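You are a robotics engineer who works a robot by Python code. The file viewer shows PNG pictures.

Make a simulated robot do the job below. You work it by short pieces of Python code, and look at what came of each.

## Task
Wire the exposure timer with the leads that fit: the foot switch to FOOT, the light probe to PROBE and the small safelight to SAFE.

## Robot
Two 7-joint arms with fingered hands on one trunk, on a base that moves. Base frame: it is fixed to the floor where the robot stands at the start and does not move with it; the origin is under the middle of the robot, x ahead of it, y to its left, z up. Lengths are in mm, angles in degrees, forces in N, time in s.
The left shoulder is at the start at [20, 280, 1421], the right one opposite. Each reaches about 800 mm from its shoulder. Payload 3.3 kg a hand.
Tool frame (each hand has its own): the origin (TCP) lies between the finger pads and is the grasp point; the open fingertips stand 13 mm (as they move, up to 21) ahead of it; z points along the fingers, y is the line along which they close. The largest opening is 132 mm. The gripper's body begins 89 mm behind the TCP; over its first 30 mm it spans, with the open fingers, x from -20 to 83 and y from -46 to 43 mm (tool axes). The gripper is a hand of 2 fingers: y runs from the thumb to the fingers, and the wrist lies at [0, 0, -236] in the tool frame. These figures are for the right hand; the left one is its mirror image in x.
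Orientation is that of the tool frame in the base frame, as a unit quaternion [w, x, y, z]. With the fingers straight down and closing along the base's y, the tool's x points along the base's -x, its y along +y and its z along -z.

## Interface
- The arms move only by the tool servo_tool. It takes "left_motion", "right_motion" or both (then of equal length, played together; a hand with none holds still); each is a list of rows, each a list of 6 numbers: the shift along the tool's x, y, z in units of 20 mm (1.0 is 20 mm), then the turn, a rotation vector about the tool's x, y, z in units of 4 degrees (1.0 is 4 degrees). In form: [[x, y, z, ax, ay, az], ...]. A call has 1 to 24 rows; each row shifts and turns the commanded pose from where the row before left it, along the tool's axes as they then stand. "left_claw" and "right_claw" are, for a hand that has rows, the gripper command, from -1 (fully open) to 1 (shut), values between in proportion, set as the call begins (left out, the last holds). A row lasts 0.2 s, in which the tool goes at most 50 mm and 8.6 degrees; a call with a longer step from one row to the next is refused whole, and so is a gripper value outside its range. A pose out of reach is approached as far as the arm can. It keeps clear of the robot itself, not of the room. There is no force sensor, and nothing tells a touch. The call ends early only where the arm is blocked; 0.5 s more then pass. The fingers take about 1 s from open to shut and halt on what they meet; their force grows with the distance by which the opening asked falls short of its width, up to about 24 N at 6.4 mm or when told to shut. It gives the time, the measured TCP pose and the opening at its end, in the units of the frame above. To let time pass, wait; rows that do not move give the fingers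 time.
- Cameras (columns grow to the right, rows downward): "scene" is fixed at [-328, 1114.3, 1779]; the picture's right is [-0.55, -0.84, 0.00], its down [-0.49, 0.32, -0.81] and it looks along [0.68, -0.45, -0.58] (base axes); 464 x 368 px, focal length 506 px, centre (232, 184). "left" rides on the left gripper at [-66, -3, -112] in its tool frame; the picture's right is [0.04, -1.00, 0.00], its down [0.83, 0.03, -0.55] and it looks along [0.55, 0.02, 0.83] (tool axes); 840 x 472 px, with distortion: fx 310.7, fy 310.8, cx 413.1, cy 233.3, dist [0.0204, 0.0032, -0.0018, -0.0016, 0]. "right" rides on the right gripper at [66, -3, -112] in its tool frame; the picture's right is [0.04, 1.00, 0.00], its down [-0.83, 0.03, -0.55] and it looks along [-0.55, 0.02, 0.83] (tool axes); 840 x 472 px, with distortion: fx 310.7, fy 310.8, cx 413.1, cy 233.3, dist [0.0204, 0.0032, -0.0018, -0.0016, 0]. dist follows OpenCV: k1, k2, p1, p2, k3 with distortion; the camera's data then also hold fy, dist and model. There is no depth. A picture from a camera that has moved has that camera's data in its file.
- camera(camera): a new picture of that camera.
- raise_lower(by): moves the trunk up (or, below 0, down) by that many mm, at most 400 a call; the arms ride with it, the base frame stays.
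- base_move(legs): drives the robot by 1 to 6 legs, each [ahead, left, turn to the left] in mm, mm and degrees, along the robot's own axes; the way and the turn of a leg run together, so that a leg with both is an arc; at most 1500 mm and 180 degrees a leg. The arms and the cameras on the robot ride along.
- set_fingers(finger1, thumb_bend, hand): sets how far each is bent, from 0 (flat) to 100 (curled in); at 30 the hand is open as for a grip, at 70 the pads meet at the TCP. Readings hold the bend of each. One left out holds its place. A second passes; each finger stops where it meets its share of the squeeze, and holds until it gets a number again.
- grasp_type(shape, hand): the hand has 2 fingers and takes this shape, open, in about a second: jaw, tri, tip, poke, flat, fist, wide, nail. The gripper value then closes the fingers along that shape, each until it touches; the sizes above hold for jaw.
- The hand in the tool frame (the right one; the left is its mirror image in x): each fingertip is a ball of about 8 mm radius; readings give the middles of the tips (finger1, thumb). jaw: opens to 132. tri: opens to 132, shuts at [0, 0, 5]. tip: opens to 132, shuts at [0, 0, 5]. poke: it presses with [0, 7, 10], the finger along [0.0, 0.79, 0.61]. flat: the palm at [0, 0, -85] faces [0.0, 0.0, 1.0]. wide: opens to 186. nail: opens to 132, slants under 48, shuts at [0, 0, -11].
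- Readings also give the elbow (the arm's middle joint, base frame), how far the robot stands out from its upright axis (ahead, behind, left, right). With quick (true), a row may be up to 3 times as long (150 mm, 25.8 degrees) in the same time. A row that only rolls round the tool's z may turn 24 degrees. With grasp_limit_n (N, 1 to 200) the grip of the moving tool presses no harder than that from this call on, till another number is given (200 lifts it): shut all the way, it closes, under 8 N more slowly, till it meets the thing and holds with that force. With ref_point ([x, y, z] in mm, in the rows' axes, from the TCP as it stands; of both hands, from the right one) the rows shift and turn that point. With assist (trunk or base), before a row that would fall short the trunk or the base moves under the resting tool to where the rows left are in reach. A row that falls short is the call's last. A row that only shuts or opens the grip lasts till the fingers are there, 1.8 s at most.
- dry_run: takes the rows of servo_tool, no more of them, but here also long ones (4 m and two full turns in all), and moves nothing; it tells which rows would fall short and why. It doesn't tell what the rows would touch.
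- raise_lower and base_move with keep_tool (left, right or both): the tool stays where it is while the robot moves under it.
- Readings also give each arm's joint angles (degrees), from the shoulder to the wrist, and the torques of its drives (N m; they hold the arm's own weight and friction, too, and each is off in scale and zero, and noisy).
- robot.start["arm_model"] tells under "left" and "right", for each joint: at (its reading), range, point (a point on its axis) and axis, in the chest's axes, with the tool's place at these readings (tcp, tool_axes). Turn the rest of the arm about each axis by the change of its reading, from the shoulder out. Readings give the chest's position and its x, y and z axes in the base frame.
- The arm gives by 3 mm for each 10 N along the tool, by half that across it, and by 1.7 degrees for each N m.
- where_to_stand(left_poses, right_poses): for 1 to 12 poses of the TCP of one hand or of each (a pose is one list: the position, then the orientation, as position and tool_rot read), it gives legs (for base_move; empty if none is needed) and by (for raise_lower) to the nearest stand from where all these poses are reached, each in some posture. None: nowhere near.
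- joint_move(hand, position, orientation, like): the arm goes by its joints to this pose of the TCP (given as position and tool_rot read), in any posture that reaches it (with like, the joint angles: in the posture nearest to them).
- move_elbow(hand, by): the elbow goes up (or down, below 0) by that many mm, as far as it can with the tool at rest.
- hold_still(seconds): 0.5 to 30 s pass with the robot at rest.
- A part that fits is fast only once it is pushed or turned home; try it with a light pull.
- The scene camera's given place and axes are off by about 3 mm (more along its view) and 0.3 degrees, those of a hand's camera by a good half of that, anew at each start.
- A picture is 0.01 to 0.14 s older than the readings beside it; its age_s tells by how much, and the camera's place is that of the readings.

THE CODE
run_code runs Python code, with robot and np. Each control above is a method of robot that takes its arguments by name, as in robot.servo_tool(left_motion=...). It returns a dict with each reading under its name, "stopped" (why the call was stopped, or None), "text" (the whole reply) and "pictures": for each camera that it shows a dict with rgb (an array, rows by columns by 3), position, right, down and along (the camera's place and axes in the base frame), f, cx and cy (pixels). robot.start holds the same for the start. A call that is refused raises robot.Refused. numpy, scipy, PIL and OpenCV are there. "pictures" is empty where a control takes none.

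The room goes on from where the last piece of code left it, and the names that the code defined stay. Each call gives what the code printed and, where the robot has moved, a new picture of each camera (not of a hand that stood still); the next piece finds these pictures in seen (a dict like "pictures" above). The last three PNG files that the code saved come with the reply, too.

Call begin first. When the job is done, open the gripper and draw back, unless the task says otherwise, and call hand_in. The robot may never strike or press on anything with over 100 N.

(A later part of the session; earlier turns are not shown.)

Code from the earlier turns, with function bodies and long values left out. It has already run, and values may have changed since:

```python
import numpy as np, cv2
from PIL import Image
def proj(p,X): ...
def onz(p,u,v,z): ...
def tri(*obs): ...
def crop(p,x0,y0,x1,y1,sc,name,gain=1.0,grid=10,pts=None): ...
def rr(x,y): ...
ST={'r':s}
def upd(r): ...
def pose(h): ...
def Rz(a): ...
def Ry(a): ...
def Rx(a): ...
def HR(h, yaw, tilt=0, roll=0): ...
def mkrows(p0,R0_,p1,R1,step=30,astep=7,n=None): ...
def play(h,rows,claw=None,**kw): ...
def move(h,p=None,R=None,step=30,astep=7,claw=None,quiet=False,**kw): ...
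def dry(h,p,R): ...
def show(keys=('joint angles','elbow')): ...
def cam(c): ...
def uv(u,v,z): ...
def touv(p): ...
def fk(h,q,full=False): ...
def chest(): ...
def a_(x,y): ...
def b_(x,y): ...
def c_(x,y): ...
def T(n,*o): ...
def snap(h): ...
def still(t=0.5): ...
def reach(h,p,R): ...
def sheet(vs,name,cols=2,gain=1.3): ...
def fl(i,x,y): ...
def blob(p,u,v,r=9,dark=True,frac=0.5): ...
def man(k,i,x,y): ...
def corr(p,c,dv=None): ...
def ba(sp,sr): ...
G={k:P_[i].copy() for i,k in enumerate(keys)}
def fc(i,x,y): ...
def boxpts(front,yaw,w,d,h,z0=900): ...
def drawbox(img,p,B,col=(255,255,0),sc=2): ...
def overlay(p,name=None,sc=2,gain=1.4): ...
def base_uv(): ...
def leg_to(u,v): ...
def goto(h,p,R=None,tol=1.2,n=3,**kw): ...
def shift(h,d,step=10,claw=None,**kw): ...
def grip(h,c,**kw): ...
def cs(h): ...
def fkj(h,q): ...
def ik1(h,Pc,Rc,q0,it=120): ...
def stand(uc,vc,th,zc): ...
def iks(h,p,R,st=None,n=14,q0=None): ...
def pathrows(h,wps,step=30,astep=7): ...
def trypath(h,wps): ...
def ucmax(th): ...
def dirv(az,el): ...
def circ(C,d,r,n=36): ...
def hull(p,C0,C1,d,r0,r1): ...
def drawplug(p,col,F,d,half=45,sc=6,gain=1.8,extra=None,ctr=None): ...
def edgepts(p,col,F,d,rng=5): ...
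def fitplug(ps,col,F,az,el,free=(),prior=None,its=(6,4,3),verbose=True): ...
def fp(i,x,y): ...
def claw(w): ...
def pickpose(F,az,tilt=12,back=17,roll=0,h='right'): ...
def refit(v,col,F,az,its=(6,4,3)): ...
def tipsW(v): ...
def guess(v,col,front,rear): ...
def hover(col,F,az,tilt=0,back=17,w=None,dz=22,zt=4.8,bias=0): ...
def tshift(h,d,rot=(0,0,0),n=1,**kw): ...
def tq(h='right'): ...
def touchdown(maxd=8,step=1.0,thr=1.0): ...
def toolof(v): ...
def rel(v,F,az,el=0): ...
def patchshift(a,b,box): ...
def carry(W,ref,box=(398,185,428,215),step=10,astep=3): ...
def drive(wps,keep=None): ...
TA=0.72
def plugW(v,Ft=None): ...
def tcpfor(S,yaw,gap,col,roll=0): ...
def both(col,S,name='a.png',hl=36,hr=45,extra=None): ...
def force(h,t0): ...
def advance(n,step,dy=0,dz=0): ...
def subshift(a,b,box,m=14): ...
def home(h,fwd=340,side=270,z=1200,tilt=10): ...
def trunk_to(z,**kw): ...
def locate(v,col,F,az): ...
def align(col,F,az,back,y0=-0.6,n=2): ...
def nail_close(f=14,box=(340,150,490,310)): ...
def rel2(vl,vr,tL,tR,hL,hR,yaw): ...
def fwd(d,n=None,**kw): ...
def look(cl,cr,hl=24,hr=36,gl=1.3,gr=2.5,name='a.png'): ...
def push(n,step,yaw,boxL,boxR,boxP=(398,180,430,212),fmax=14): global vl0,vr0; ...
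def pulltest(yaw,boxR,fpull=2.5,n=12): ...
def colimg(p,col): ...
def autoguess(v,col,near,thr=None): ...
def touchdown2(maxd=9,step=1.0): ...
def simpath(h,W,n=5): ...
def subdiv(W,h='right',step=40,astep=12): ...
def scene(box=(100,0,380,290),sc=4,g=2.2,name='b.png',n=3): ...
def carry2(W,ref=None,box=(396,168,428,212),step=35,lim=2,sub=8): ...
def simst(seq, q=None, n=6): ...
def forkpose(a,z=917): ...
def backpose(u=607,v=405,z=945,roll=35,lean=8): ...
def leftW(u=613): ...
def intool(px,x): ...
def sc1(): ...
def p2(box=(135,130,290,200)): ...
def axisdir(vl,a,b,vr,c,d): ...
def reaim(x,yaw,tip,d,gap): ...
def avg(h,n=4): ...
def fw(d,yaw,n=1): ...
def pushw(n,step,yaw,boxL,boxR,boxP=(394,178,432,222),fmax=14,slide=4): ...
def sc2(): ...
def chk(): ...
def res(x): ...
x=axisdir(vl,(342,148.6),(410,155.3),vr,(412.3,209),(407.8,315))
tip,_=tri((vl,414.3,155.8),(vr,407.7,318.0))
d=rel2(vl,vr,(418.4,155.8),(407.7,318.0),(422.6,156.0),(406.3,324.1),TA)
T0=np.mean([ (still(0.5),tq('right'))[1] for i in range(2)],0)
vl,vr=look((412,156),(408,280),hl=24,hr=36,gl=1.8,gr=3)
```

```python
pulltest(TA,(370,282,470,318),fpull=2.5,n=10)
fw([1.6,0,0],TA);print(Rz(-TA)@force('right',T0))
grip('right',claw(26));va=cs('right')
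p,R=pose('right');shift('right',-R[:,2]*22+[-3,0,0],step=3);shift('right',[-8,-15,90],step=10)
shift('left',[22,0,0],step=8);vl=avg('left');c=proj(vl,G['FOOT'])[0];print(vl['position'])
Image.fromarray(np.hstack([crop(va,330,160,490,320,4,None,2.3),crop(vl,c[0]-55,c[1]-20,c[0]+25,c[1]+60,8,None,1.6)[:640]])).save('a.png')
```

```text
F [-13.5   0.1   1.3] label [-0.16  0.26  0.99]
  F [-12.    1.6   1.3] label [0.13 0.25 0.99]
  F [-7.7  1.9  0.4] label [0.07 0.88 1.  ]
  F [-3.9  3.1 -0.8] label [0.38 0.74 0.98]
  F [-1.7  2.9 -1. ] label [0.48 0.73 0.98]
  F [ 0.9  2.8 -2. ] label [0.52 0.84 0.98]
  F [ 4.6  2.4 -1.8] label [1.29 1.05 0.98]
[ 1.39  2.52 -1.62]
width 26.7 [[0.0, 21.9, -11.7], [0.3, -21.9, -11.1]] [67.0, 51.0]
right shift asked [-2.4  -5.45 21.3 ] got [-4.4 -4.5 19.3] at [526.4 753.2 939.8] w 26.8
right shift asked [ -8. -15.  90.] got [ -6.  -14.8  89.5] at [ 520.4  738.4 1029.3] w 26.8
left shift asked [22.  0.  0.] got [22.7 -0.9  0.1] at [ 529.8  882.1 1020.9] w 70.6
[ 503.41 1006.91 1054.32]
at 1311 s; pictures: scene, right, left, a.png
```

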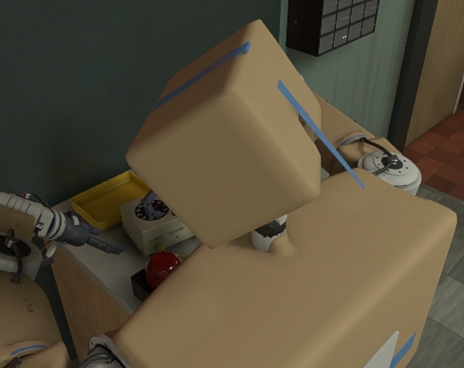

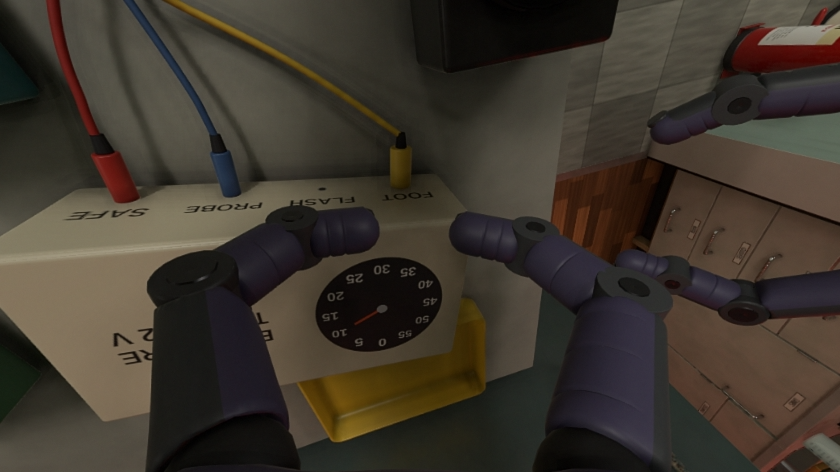

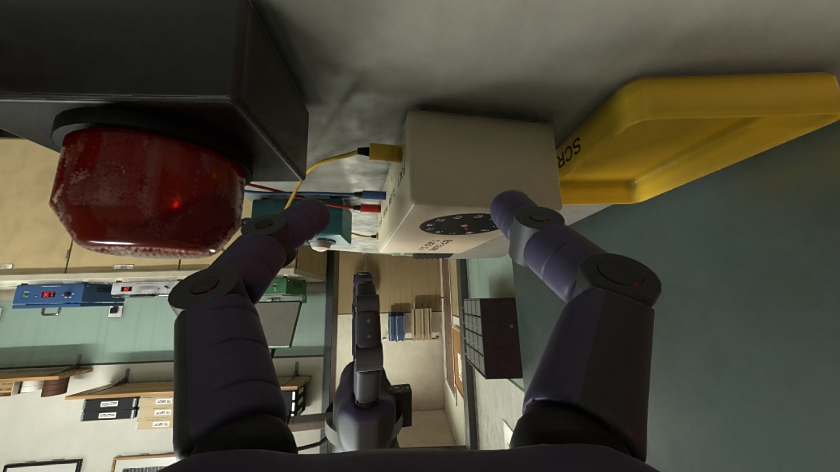

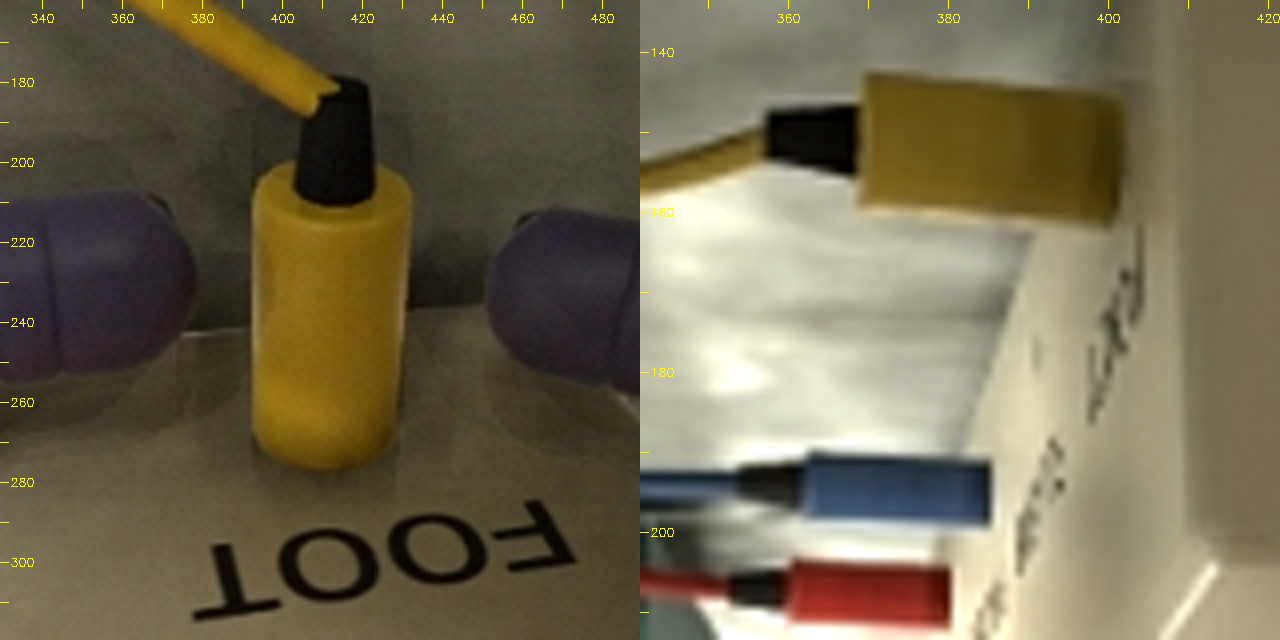

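```python
move('left',[470,920,1130.],HR('left',-55,32),step=15,astep=6)
grip('right',claw(20))
R=HR('right',TA,0,9);p=G['SAFE']-R@np.array([-17.5,-1.2,-9.0])+[0.5,0,0]
W=[(p+[-5,40,120],R),(p+[0,0,80],R),(p+[0,0,26],R)]
if trypath('right',W):
    play('right',pathrows('right',W[:2],step=12,astep=4));goto('right',*W[2],step=6)
v=cs('right');print(ST['r']['right_joint angles'])
F,az,el,E=fitplug([v],'red',G['SAFE'].copy(),TA,0,prior=lambda x:np.array([(x[2]-928.3)*3,x[4]*3]).repeat(30)*.3,its=(5,4,3))
Image.fromarray(drawplug(v,'red',F,dirv(az,0),90,5,gain=2.2,extra=[E[0]])).save('a.png');print(rel(v,F,az))
```

```text
left at [ 469.5  918.4 1131.5] err [-0.5 -1.6  1.5] rot err [ 0.15  0.08 -0.26] w 70.6
width 17.5 [[-0.1, 18.1, -10.9], [-0.6, -17.7, -12.0]] [70.0, 53.0]
every row is in reach
right at [532.7 590.1 945.9] uv [639.65 472.05 945.9 ] err [0.57 0.05 0.3 ] rot [ 0.06  0.07 -0.14] w 18.6
[93.0, 34.9, -117.8, 61.3, -61.4, 21.0, 41.5]
red F [547.57 589.1  928.24] uv [654.03 468.1  928.24] az -0.6 el 0.0 [] medres 0.12 [99]
(array([-15.82,  -5.83,  16.67]), array([-1.  , -0.02, -0.01]))
at 1322 s; pictures: scene, right, left, a.png
```

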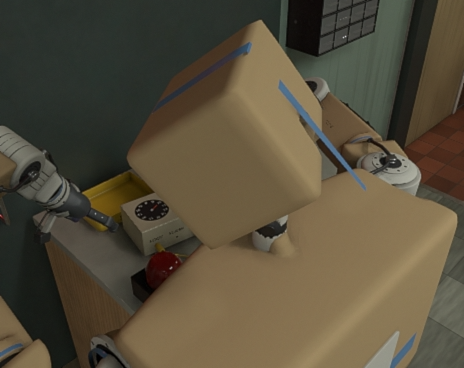

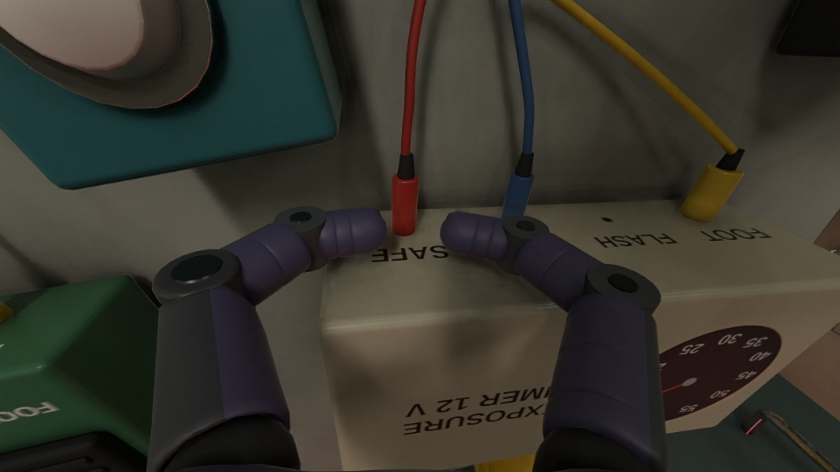

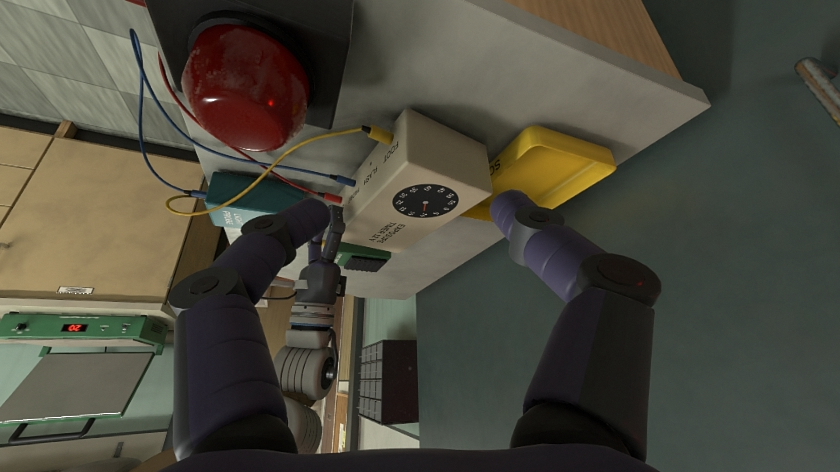

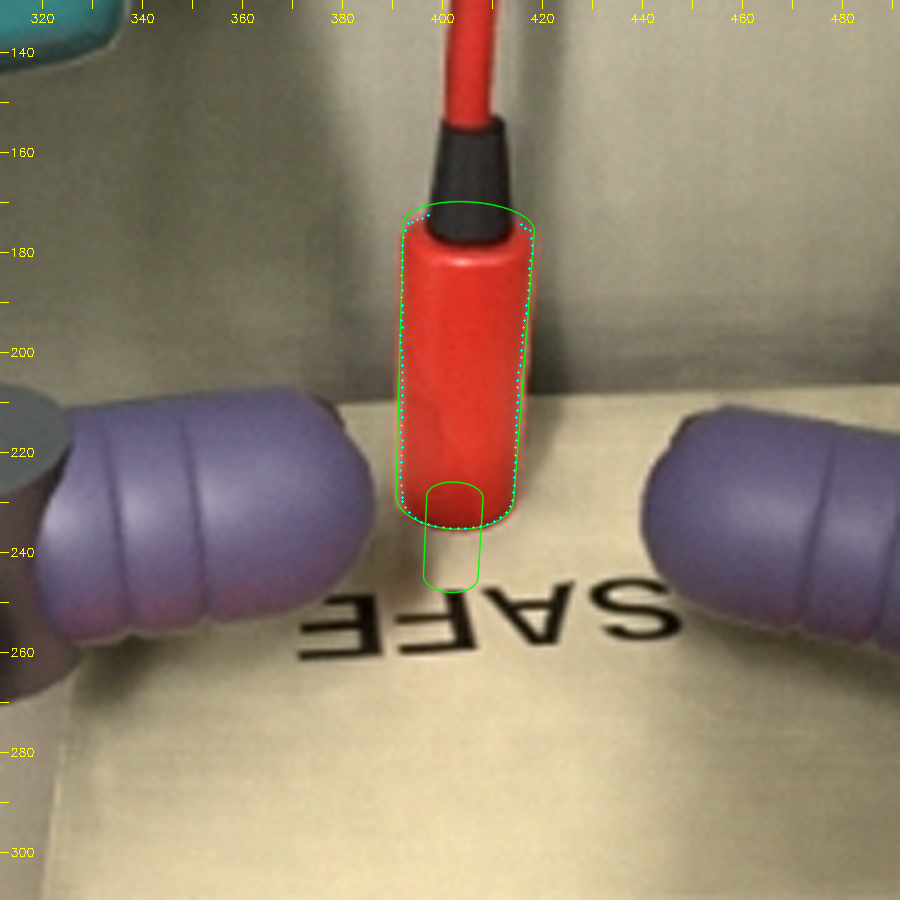

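```python
Ft,_=rel(v,F,az);dd=Ft-np.array([-16.5,-1.0,-9.3]);print(dd)
tshift('right',[dd[0],dd[1],6],n=2);tshift('right',[0,0,dd[2]-6],n=6)
v0=cs('right');T0=np.mean([ (still(0.5),tq('right'))[1] for i in range(2)],0)
grip('right',1,grasp_limit_n=5);print(force('right',T0));grip('right',1,grasp_limit_n=200);print(force('right',T0))
vl0,vr0=cs('left'),cs('right')
Image.fromarray(np.hstack([crop(q,340,160,490,320,4,None,2.3) for q in (v0,vr0)])).save('a.png')
```

```text
[ 0.68 -4.83 25.97]
width 6.0 [[0.4, 9.5, -10.5], [-0.8, -11.7, -12.2]] [73.0, 58.0]
[0.08 0.43 0.39]
width 4.7 [[0.4, 9.5, -10.5], [-0.8, -11.7, -12.2]] [73.0, 58.0]
[ 0.1  -0.08  0.62]
at 1327 s; pictures: scene, right, a.png
```

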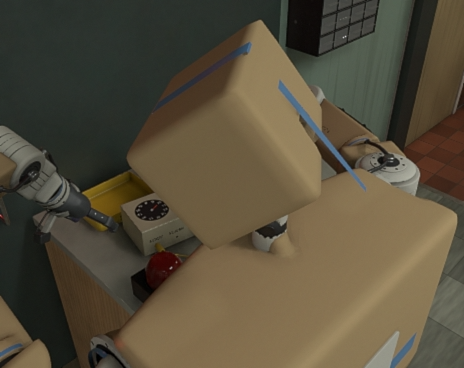

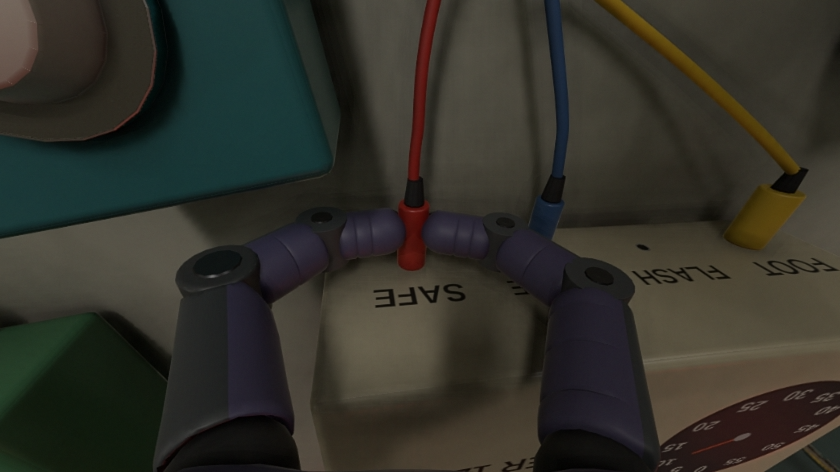

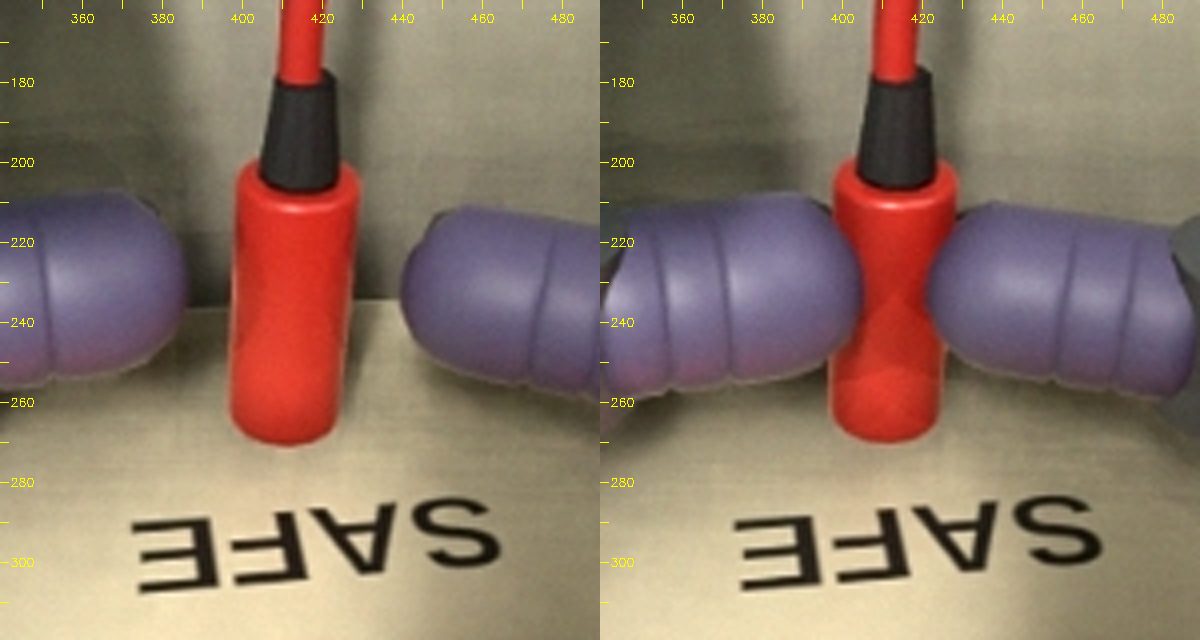

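```python
pushw(5,1.5,TA,(385,180,440,222),(368,278,470,312),boxP=(398,185,430,215),fmax=9.5,slide=2.5)
pulltest(TA,(368,278,470,312),fpull=2.5,n=10)
fw([1.0,0,0],TA);print(Rz(-TA)@force('right',T0),subshift(vr0,cs('right'),(368,278,470,312)))
grip('right',claw(20));va=cs('right')
p,R=pose('right');shift('right',-R[:,2]*22+[-1,0,0],step=3);shift('right',[-8,0,100],step=10)
crop(va,330,160,490,320,4,'a.png',2.3)
```

```text
F [-4.1  0.5  0.9] box(L) [ 0.14 -0.03  1.  ] label(R) [0.21 0.22 0.99] plug [ 0.34 -0.22  0.99]
F [-7.2  0.2  3.3] box(L) [ 0.48 -0.07  0.99] label(R) [0.22 0.7  0.99] plug [ 0.57 -0.57  0.98]
F [-9.1  1.1  2.1] box(L) [0.32 0.09 1.  ] label(R) [0.49 0.32 0.97] plug [ 0.62 -0.67  0.99]
F [-11.4   0.7   0.7] box(L) [ 0.47 -0.03  0.99] label(R) [0.94 0.19 0.99] plug [ 0.71 -1.21  0.99]
  F [-12.7   0.6   2.5] label [-0.  -0.1  1. ]
  F [-8.5  0.4  1.8] label [-0.1  -0.02  1.  ]
  F [-5.3 -1.2  1. ] label [-0.39 -0.02  0.99]
  F [-4.2  0.   1.1] label [-0.19 -0.07  1.  ]
  F [-1.   0.8 -0.2] label [-0.07 -0.2   0.99]
  F [ 2.  -0.1 -0.5] label [-0.11 -0.28  0.99]
  F [ 5.2 -0.  -0.3] label [-0.19 -0.26  0.99]
[ 2.32 -1.34  0.39] [ 0.24 -0.56  0.97]
width 20.9 [[-0.1, 18.2, -10.9], [-0.5, -18.9, -11.7]] [69.0, 54.0]
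right shift asked [-0.94 -3.51 21.72] got [-1.4 -2.5 22. ] at [530.5 586.9 943.3] w 21.1
right shift asked [ -8.   0. 100.] got [-7.3  1.2 98.9] at [ 523.2  588.1 1042.2] w 21.1
at 1338 s; pictures: scene, right, a.png
```

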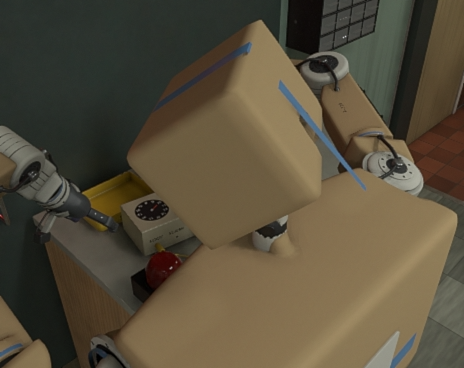

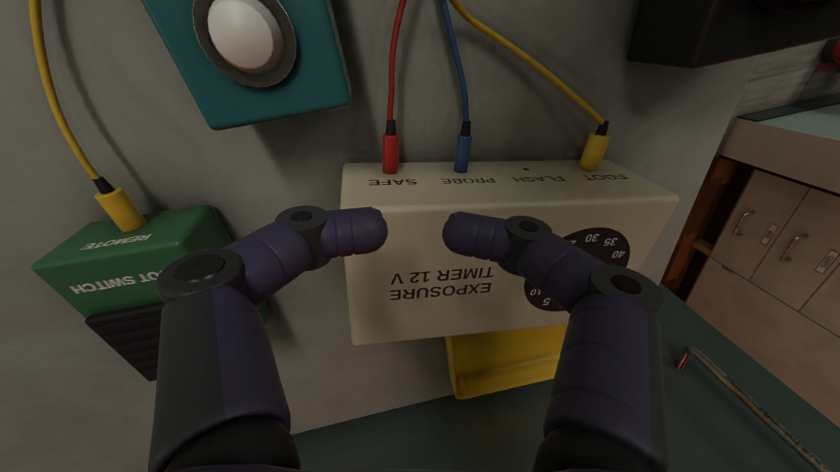

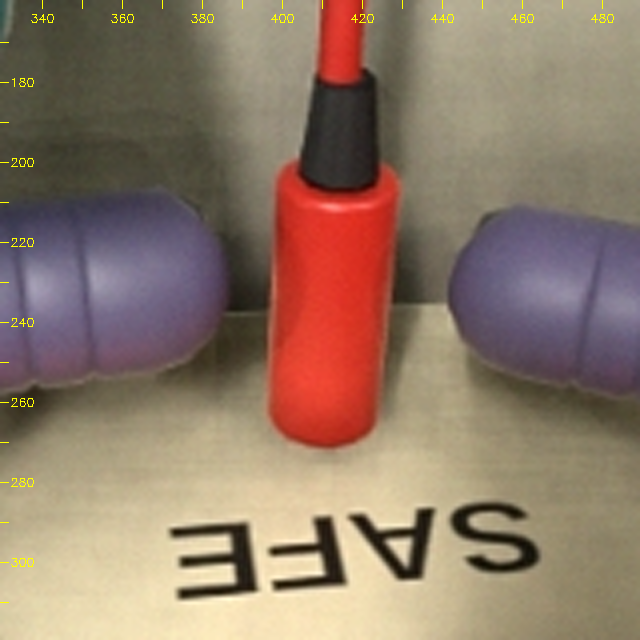

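```python
shift('right',[-10,0,70],step=15)
upd(robot.grasp_type(shape='jaw',hand='right'));grip('left',-1);grip('right',-1)
trunk_to(1420);drive([(0,825,0)])
home('left',z=1270);home('right',z=1270)
drive([(0,780,0)]);vr_f=cs('right')
drive([(-60,200,0)]);vl_f=cs('left')
drive([(-120,-20,0)]);still(2);show()
scene((20,130,380,368),4,n=3)
Image.fromarray(np.vstack([crop(vr_f,0,0,840,330,2,None,1.8,0),crop(vl_f,0,0,840,330,2,None,1.2,0)])).save('a.png')
```

```text
right shift asked [-10.   0.  70.] got [-10.7  -1.   71. ] at [ 512.5  587.1 1113.2] w 21.1
width 131.2 [[0.5, 74.1, 4.3], [0.1, -74.9, 5.6]] [30.0, 30.0]
width 131.2 [[0.4, 73.9, 4.7], [0.4, -75.0, 3.7]] [30.0, 31.0]
base [ -4.5  826.08  -0.1 ] tool [ 459.33  474.55 1215.7 ] [113.3, 38.9, -111.3, 70.7, -83.8, 25.7, 41.7] 131.2 t 1346.2
every row is in reach
every row is in reach
base [ -0.25 781.74  -0.1 ] tool [ 339.52  504.13 1266.4 ] [140.5, 41.0, -118.0, 129.5, -71.2, 22.8, 84.8] 131.2 t 1353.7
base [-62.14 192.15   0.1 ] tool [ 277.    -82.07 1266.  ] [140.5, 41.0, -118.0, 129.6, -71.2, 22.8, 84.8] 131.2 t 1357.7
base [-117.04  -23.54   -0.3 ] tool [ 218.47 -297.02 1267.1 ] [140.4, 40.8, -117.9, 129.4, -71.2, 22.8, 84.9] 131.2 t 1359.7
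left [169.4, 282.7, 1268.5] 131.2 [[140.4, 40.3, -117.8, 128.8, -71.0, 23.1, 84.8], [-20.5, 426.0, 1598.2]]
right [274.0, -249.4, 1266.7] 131.2 [[140.4, 40.8, -117.9, 129.4, -71.2, 22.8, 84.9], [153.1, -458.2, 1595.1]]
[-109.9, -45.9, 11.2] [-108.7, -47.2, 1422.0] [0.0034, 0.0007, 1.0] [-703.0, 57.0] [352.0, 302.0, 520.0, 522.0] 1361.7
at 1362 s; pictures: scene, right, left, b.png, a.png
```

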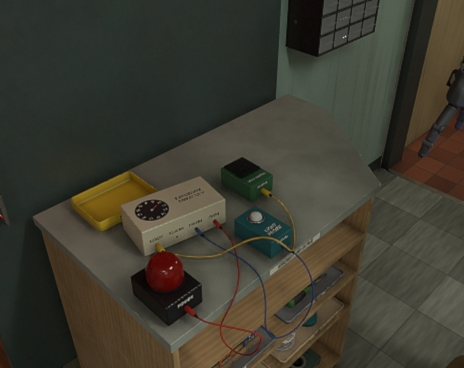

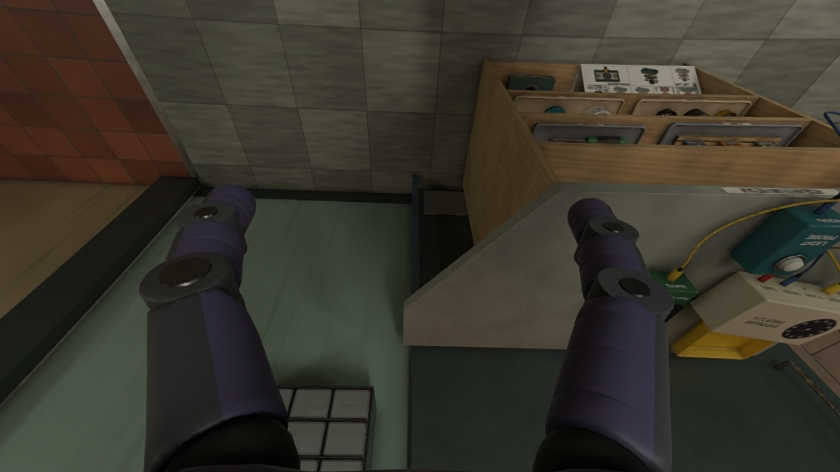

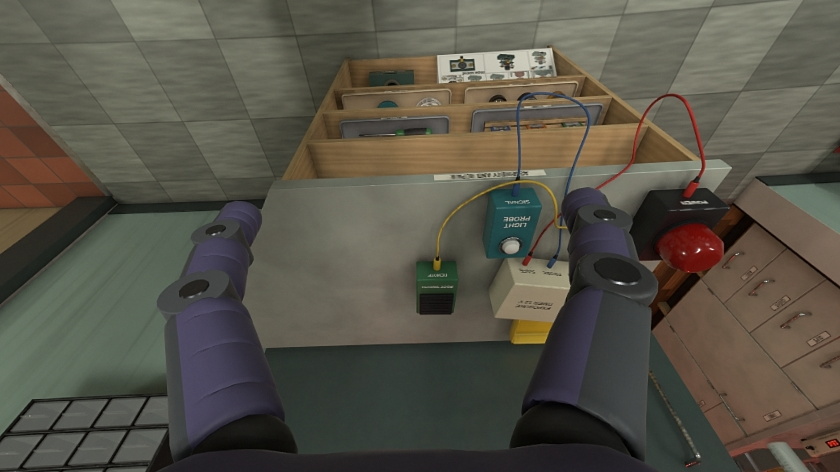

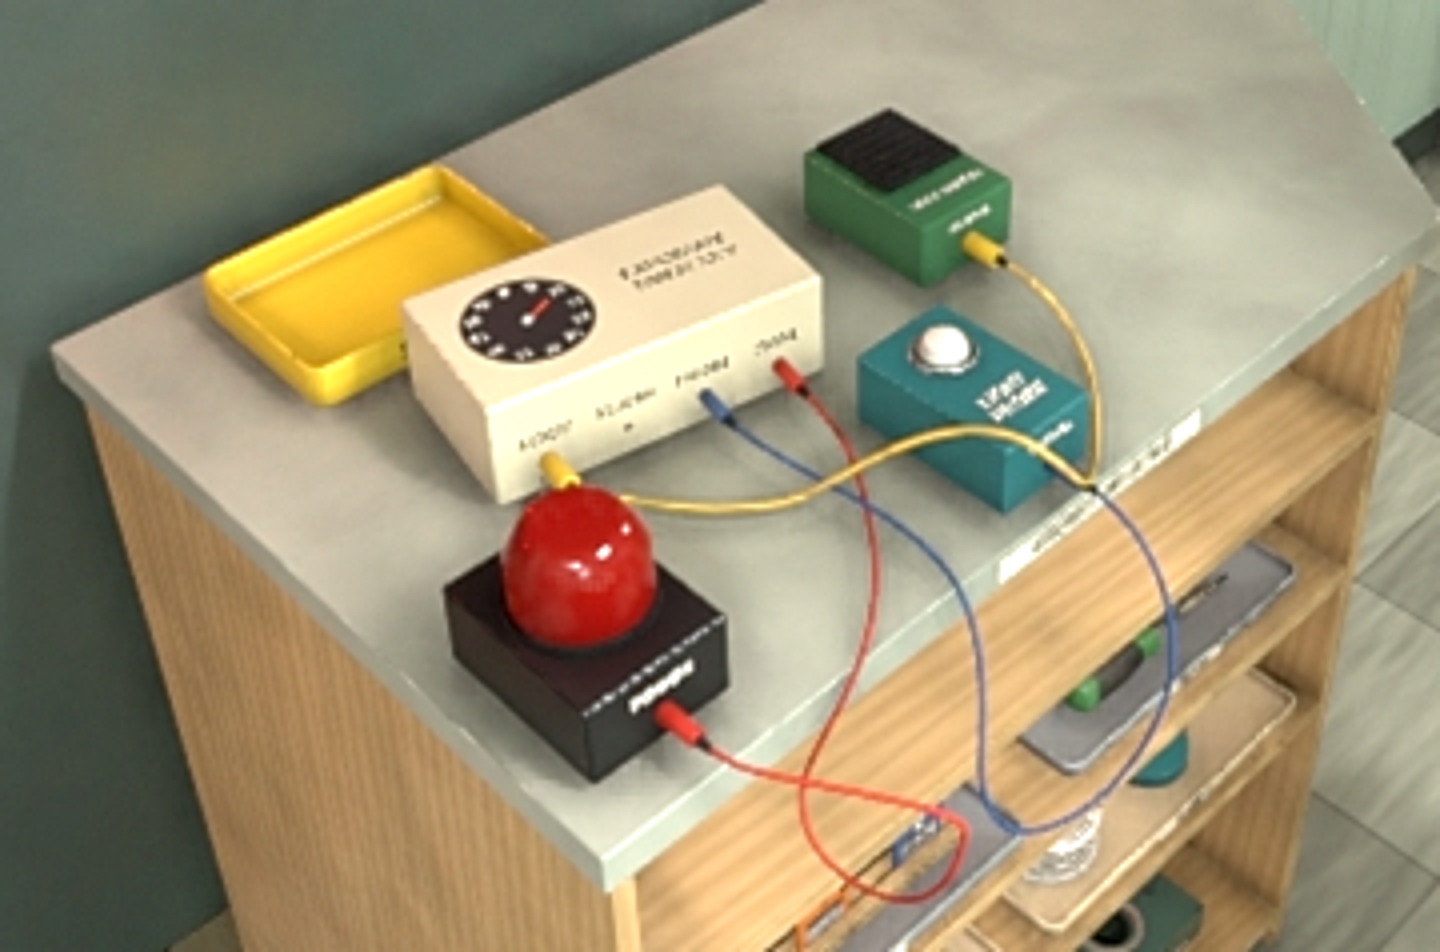

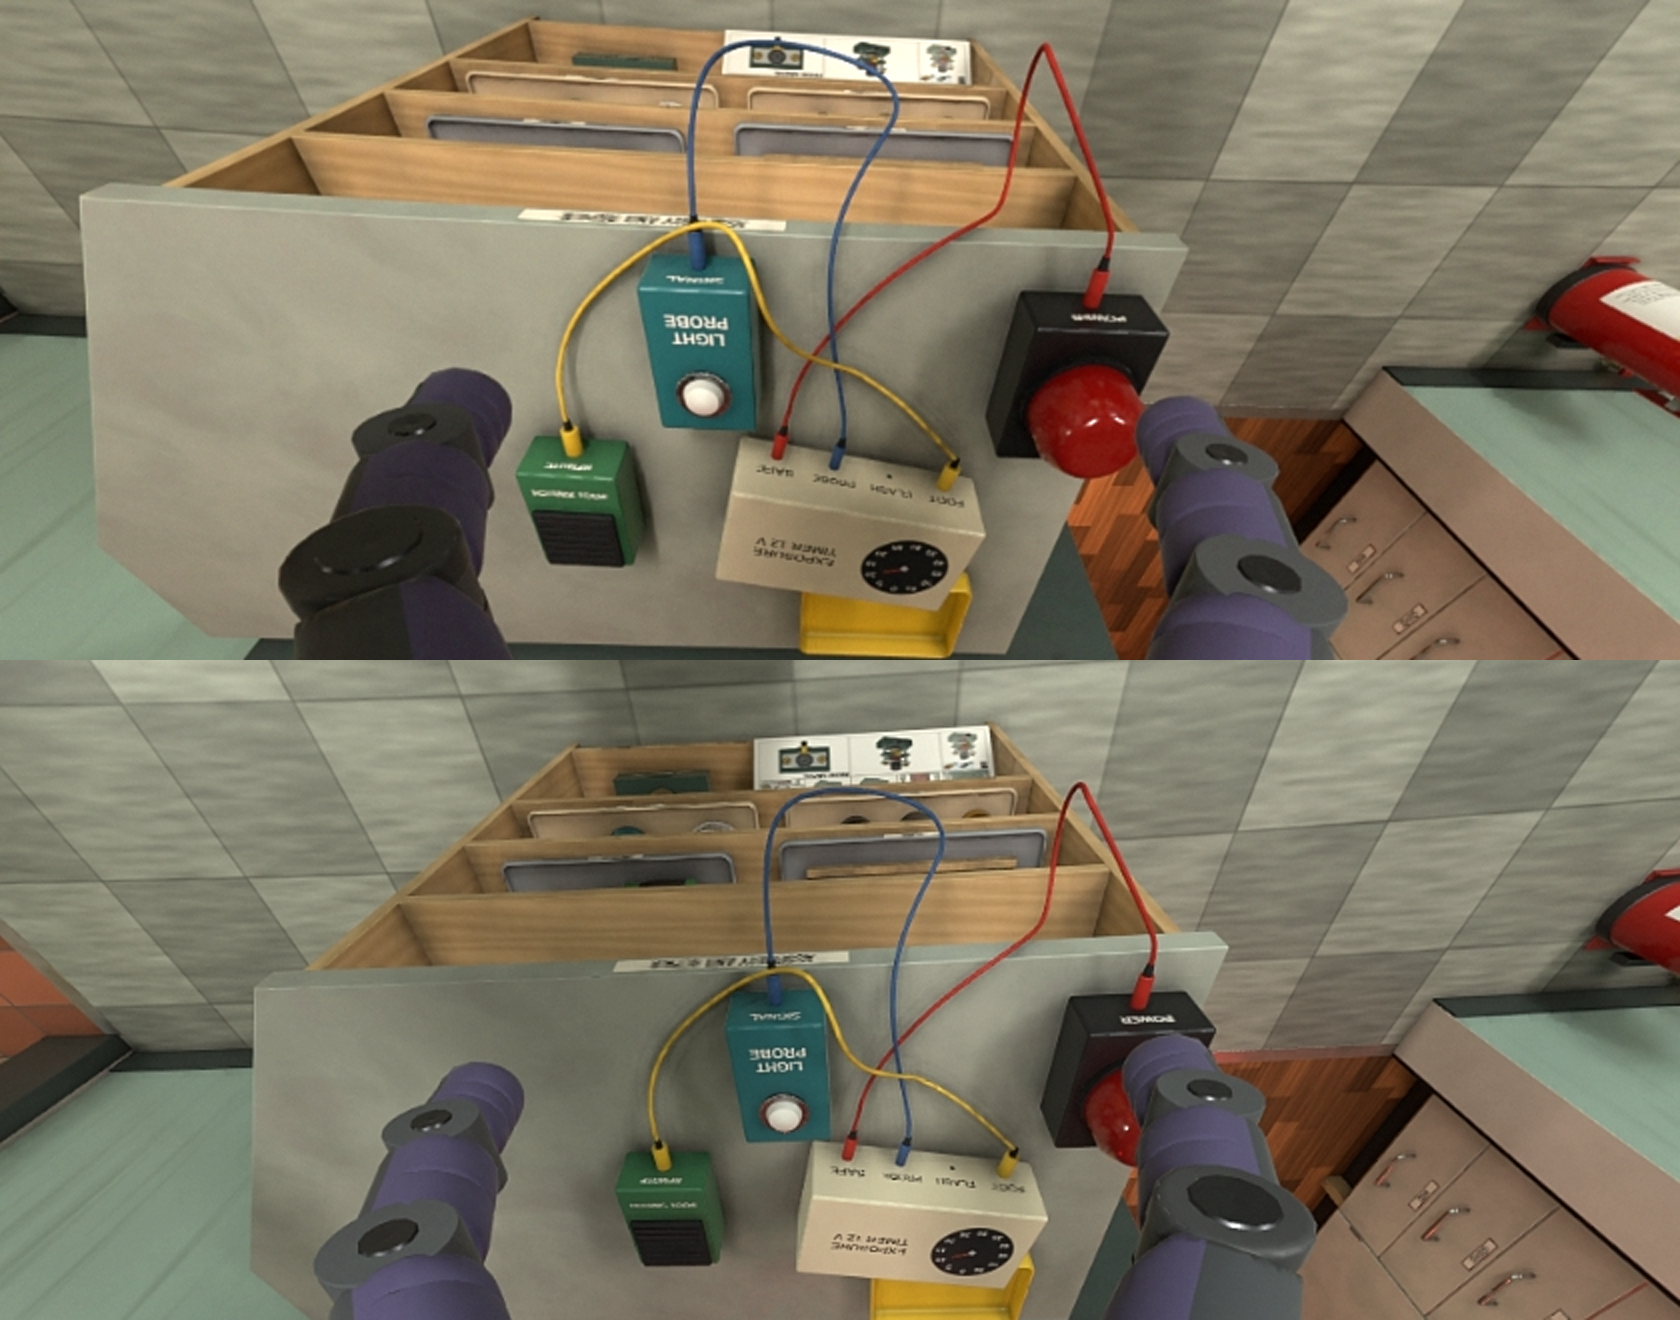

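```python
s0=robot.start['pictures']['scene'];s1=avg('scene') if False else cam('scene')
g=lambda v: cv2.GaussianBlur(v['rgb'].astype(np.float32),(0,0),0.7)
for nm,(x,y,h,z) in dict(probe_dome=(256,217,8,968),probe_label=(272,229,8,957),safelight=(165,264,12,1020),foot=(242,168,12,968),timer=(152,210,14,985),tray=(100,222,10,925)).items():
    t=g(s1)[y-h:y+h,x-h:x+h];m=22;I=g(s0)[y-h-m:y+h+m,x-h-m:x+h+m];r=cv2.matchTemplate(I,t,cv2.TM_CCOEFF_NORMED);j,i=np.unravel_index(r.argmax(),r.shape)
    a=onz(s1,x,y,z);b=onz(s0,x+i-m,y+j-m,z);print(nm,touv(a-b).round(),round(np.linalg.norm(a-b)),round(float(r.max()),2))
Image.fromarray(np.hstack([crop(s,60,140,340,368,3,None,2.2,0) for s in (s0,s1)])).save('a.png')
```

```text
probe_dome [ -4. -32.   0.] 32 0.97
probe_label [ -2. -34.   0.] 34 0.93
safelight [ 2. 32. -0.] 32 0.79
foot [8. 0. 0.] 8 0.98
timer [0. 0. 0.] 0 0.98
tray [0. 0. 0.] 0 0.98
at 1362 s; pictures: a.png
```

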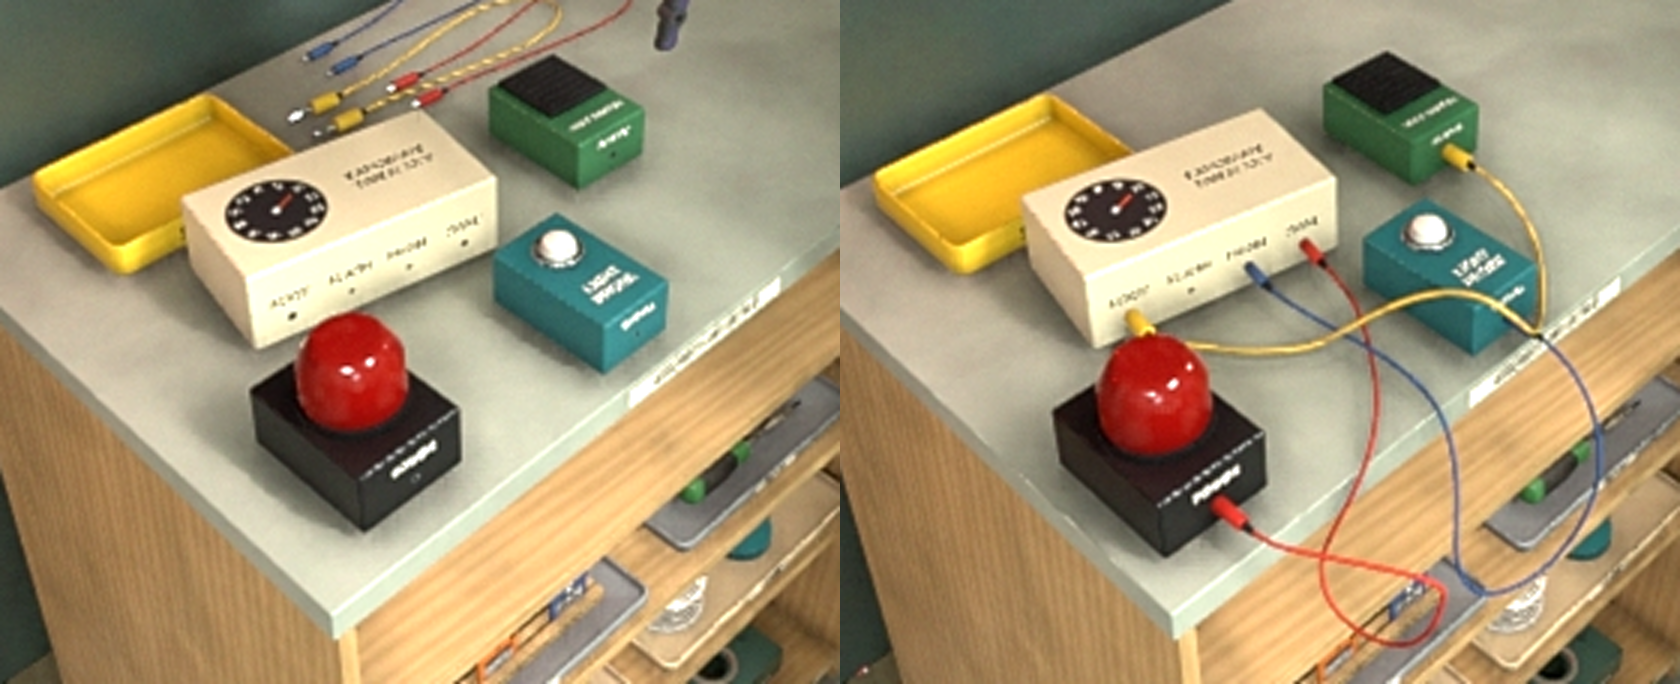

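Request:
hand_in()

```text
Handed in.
```

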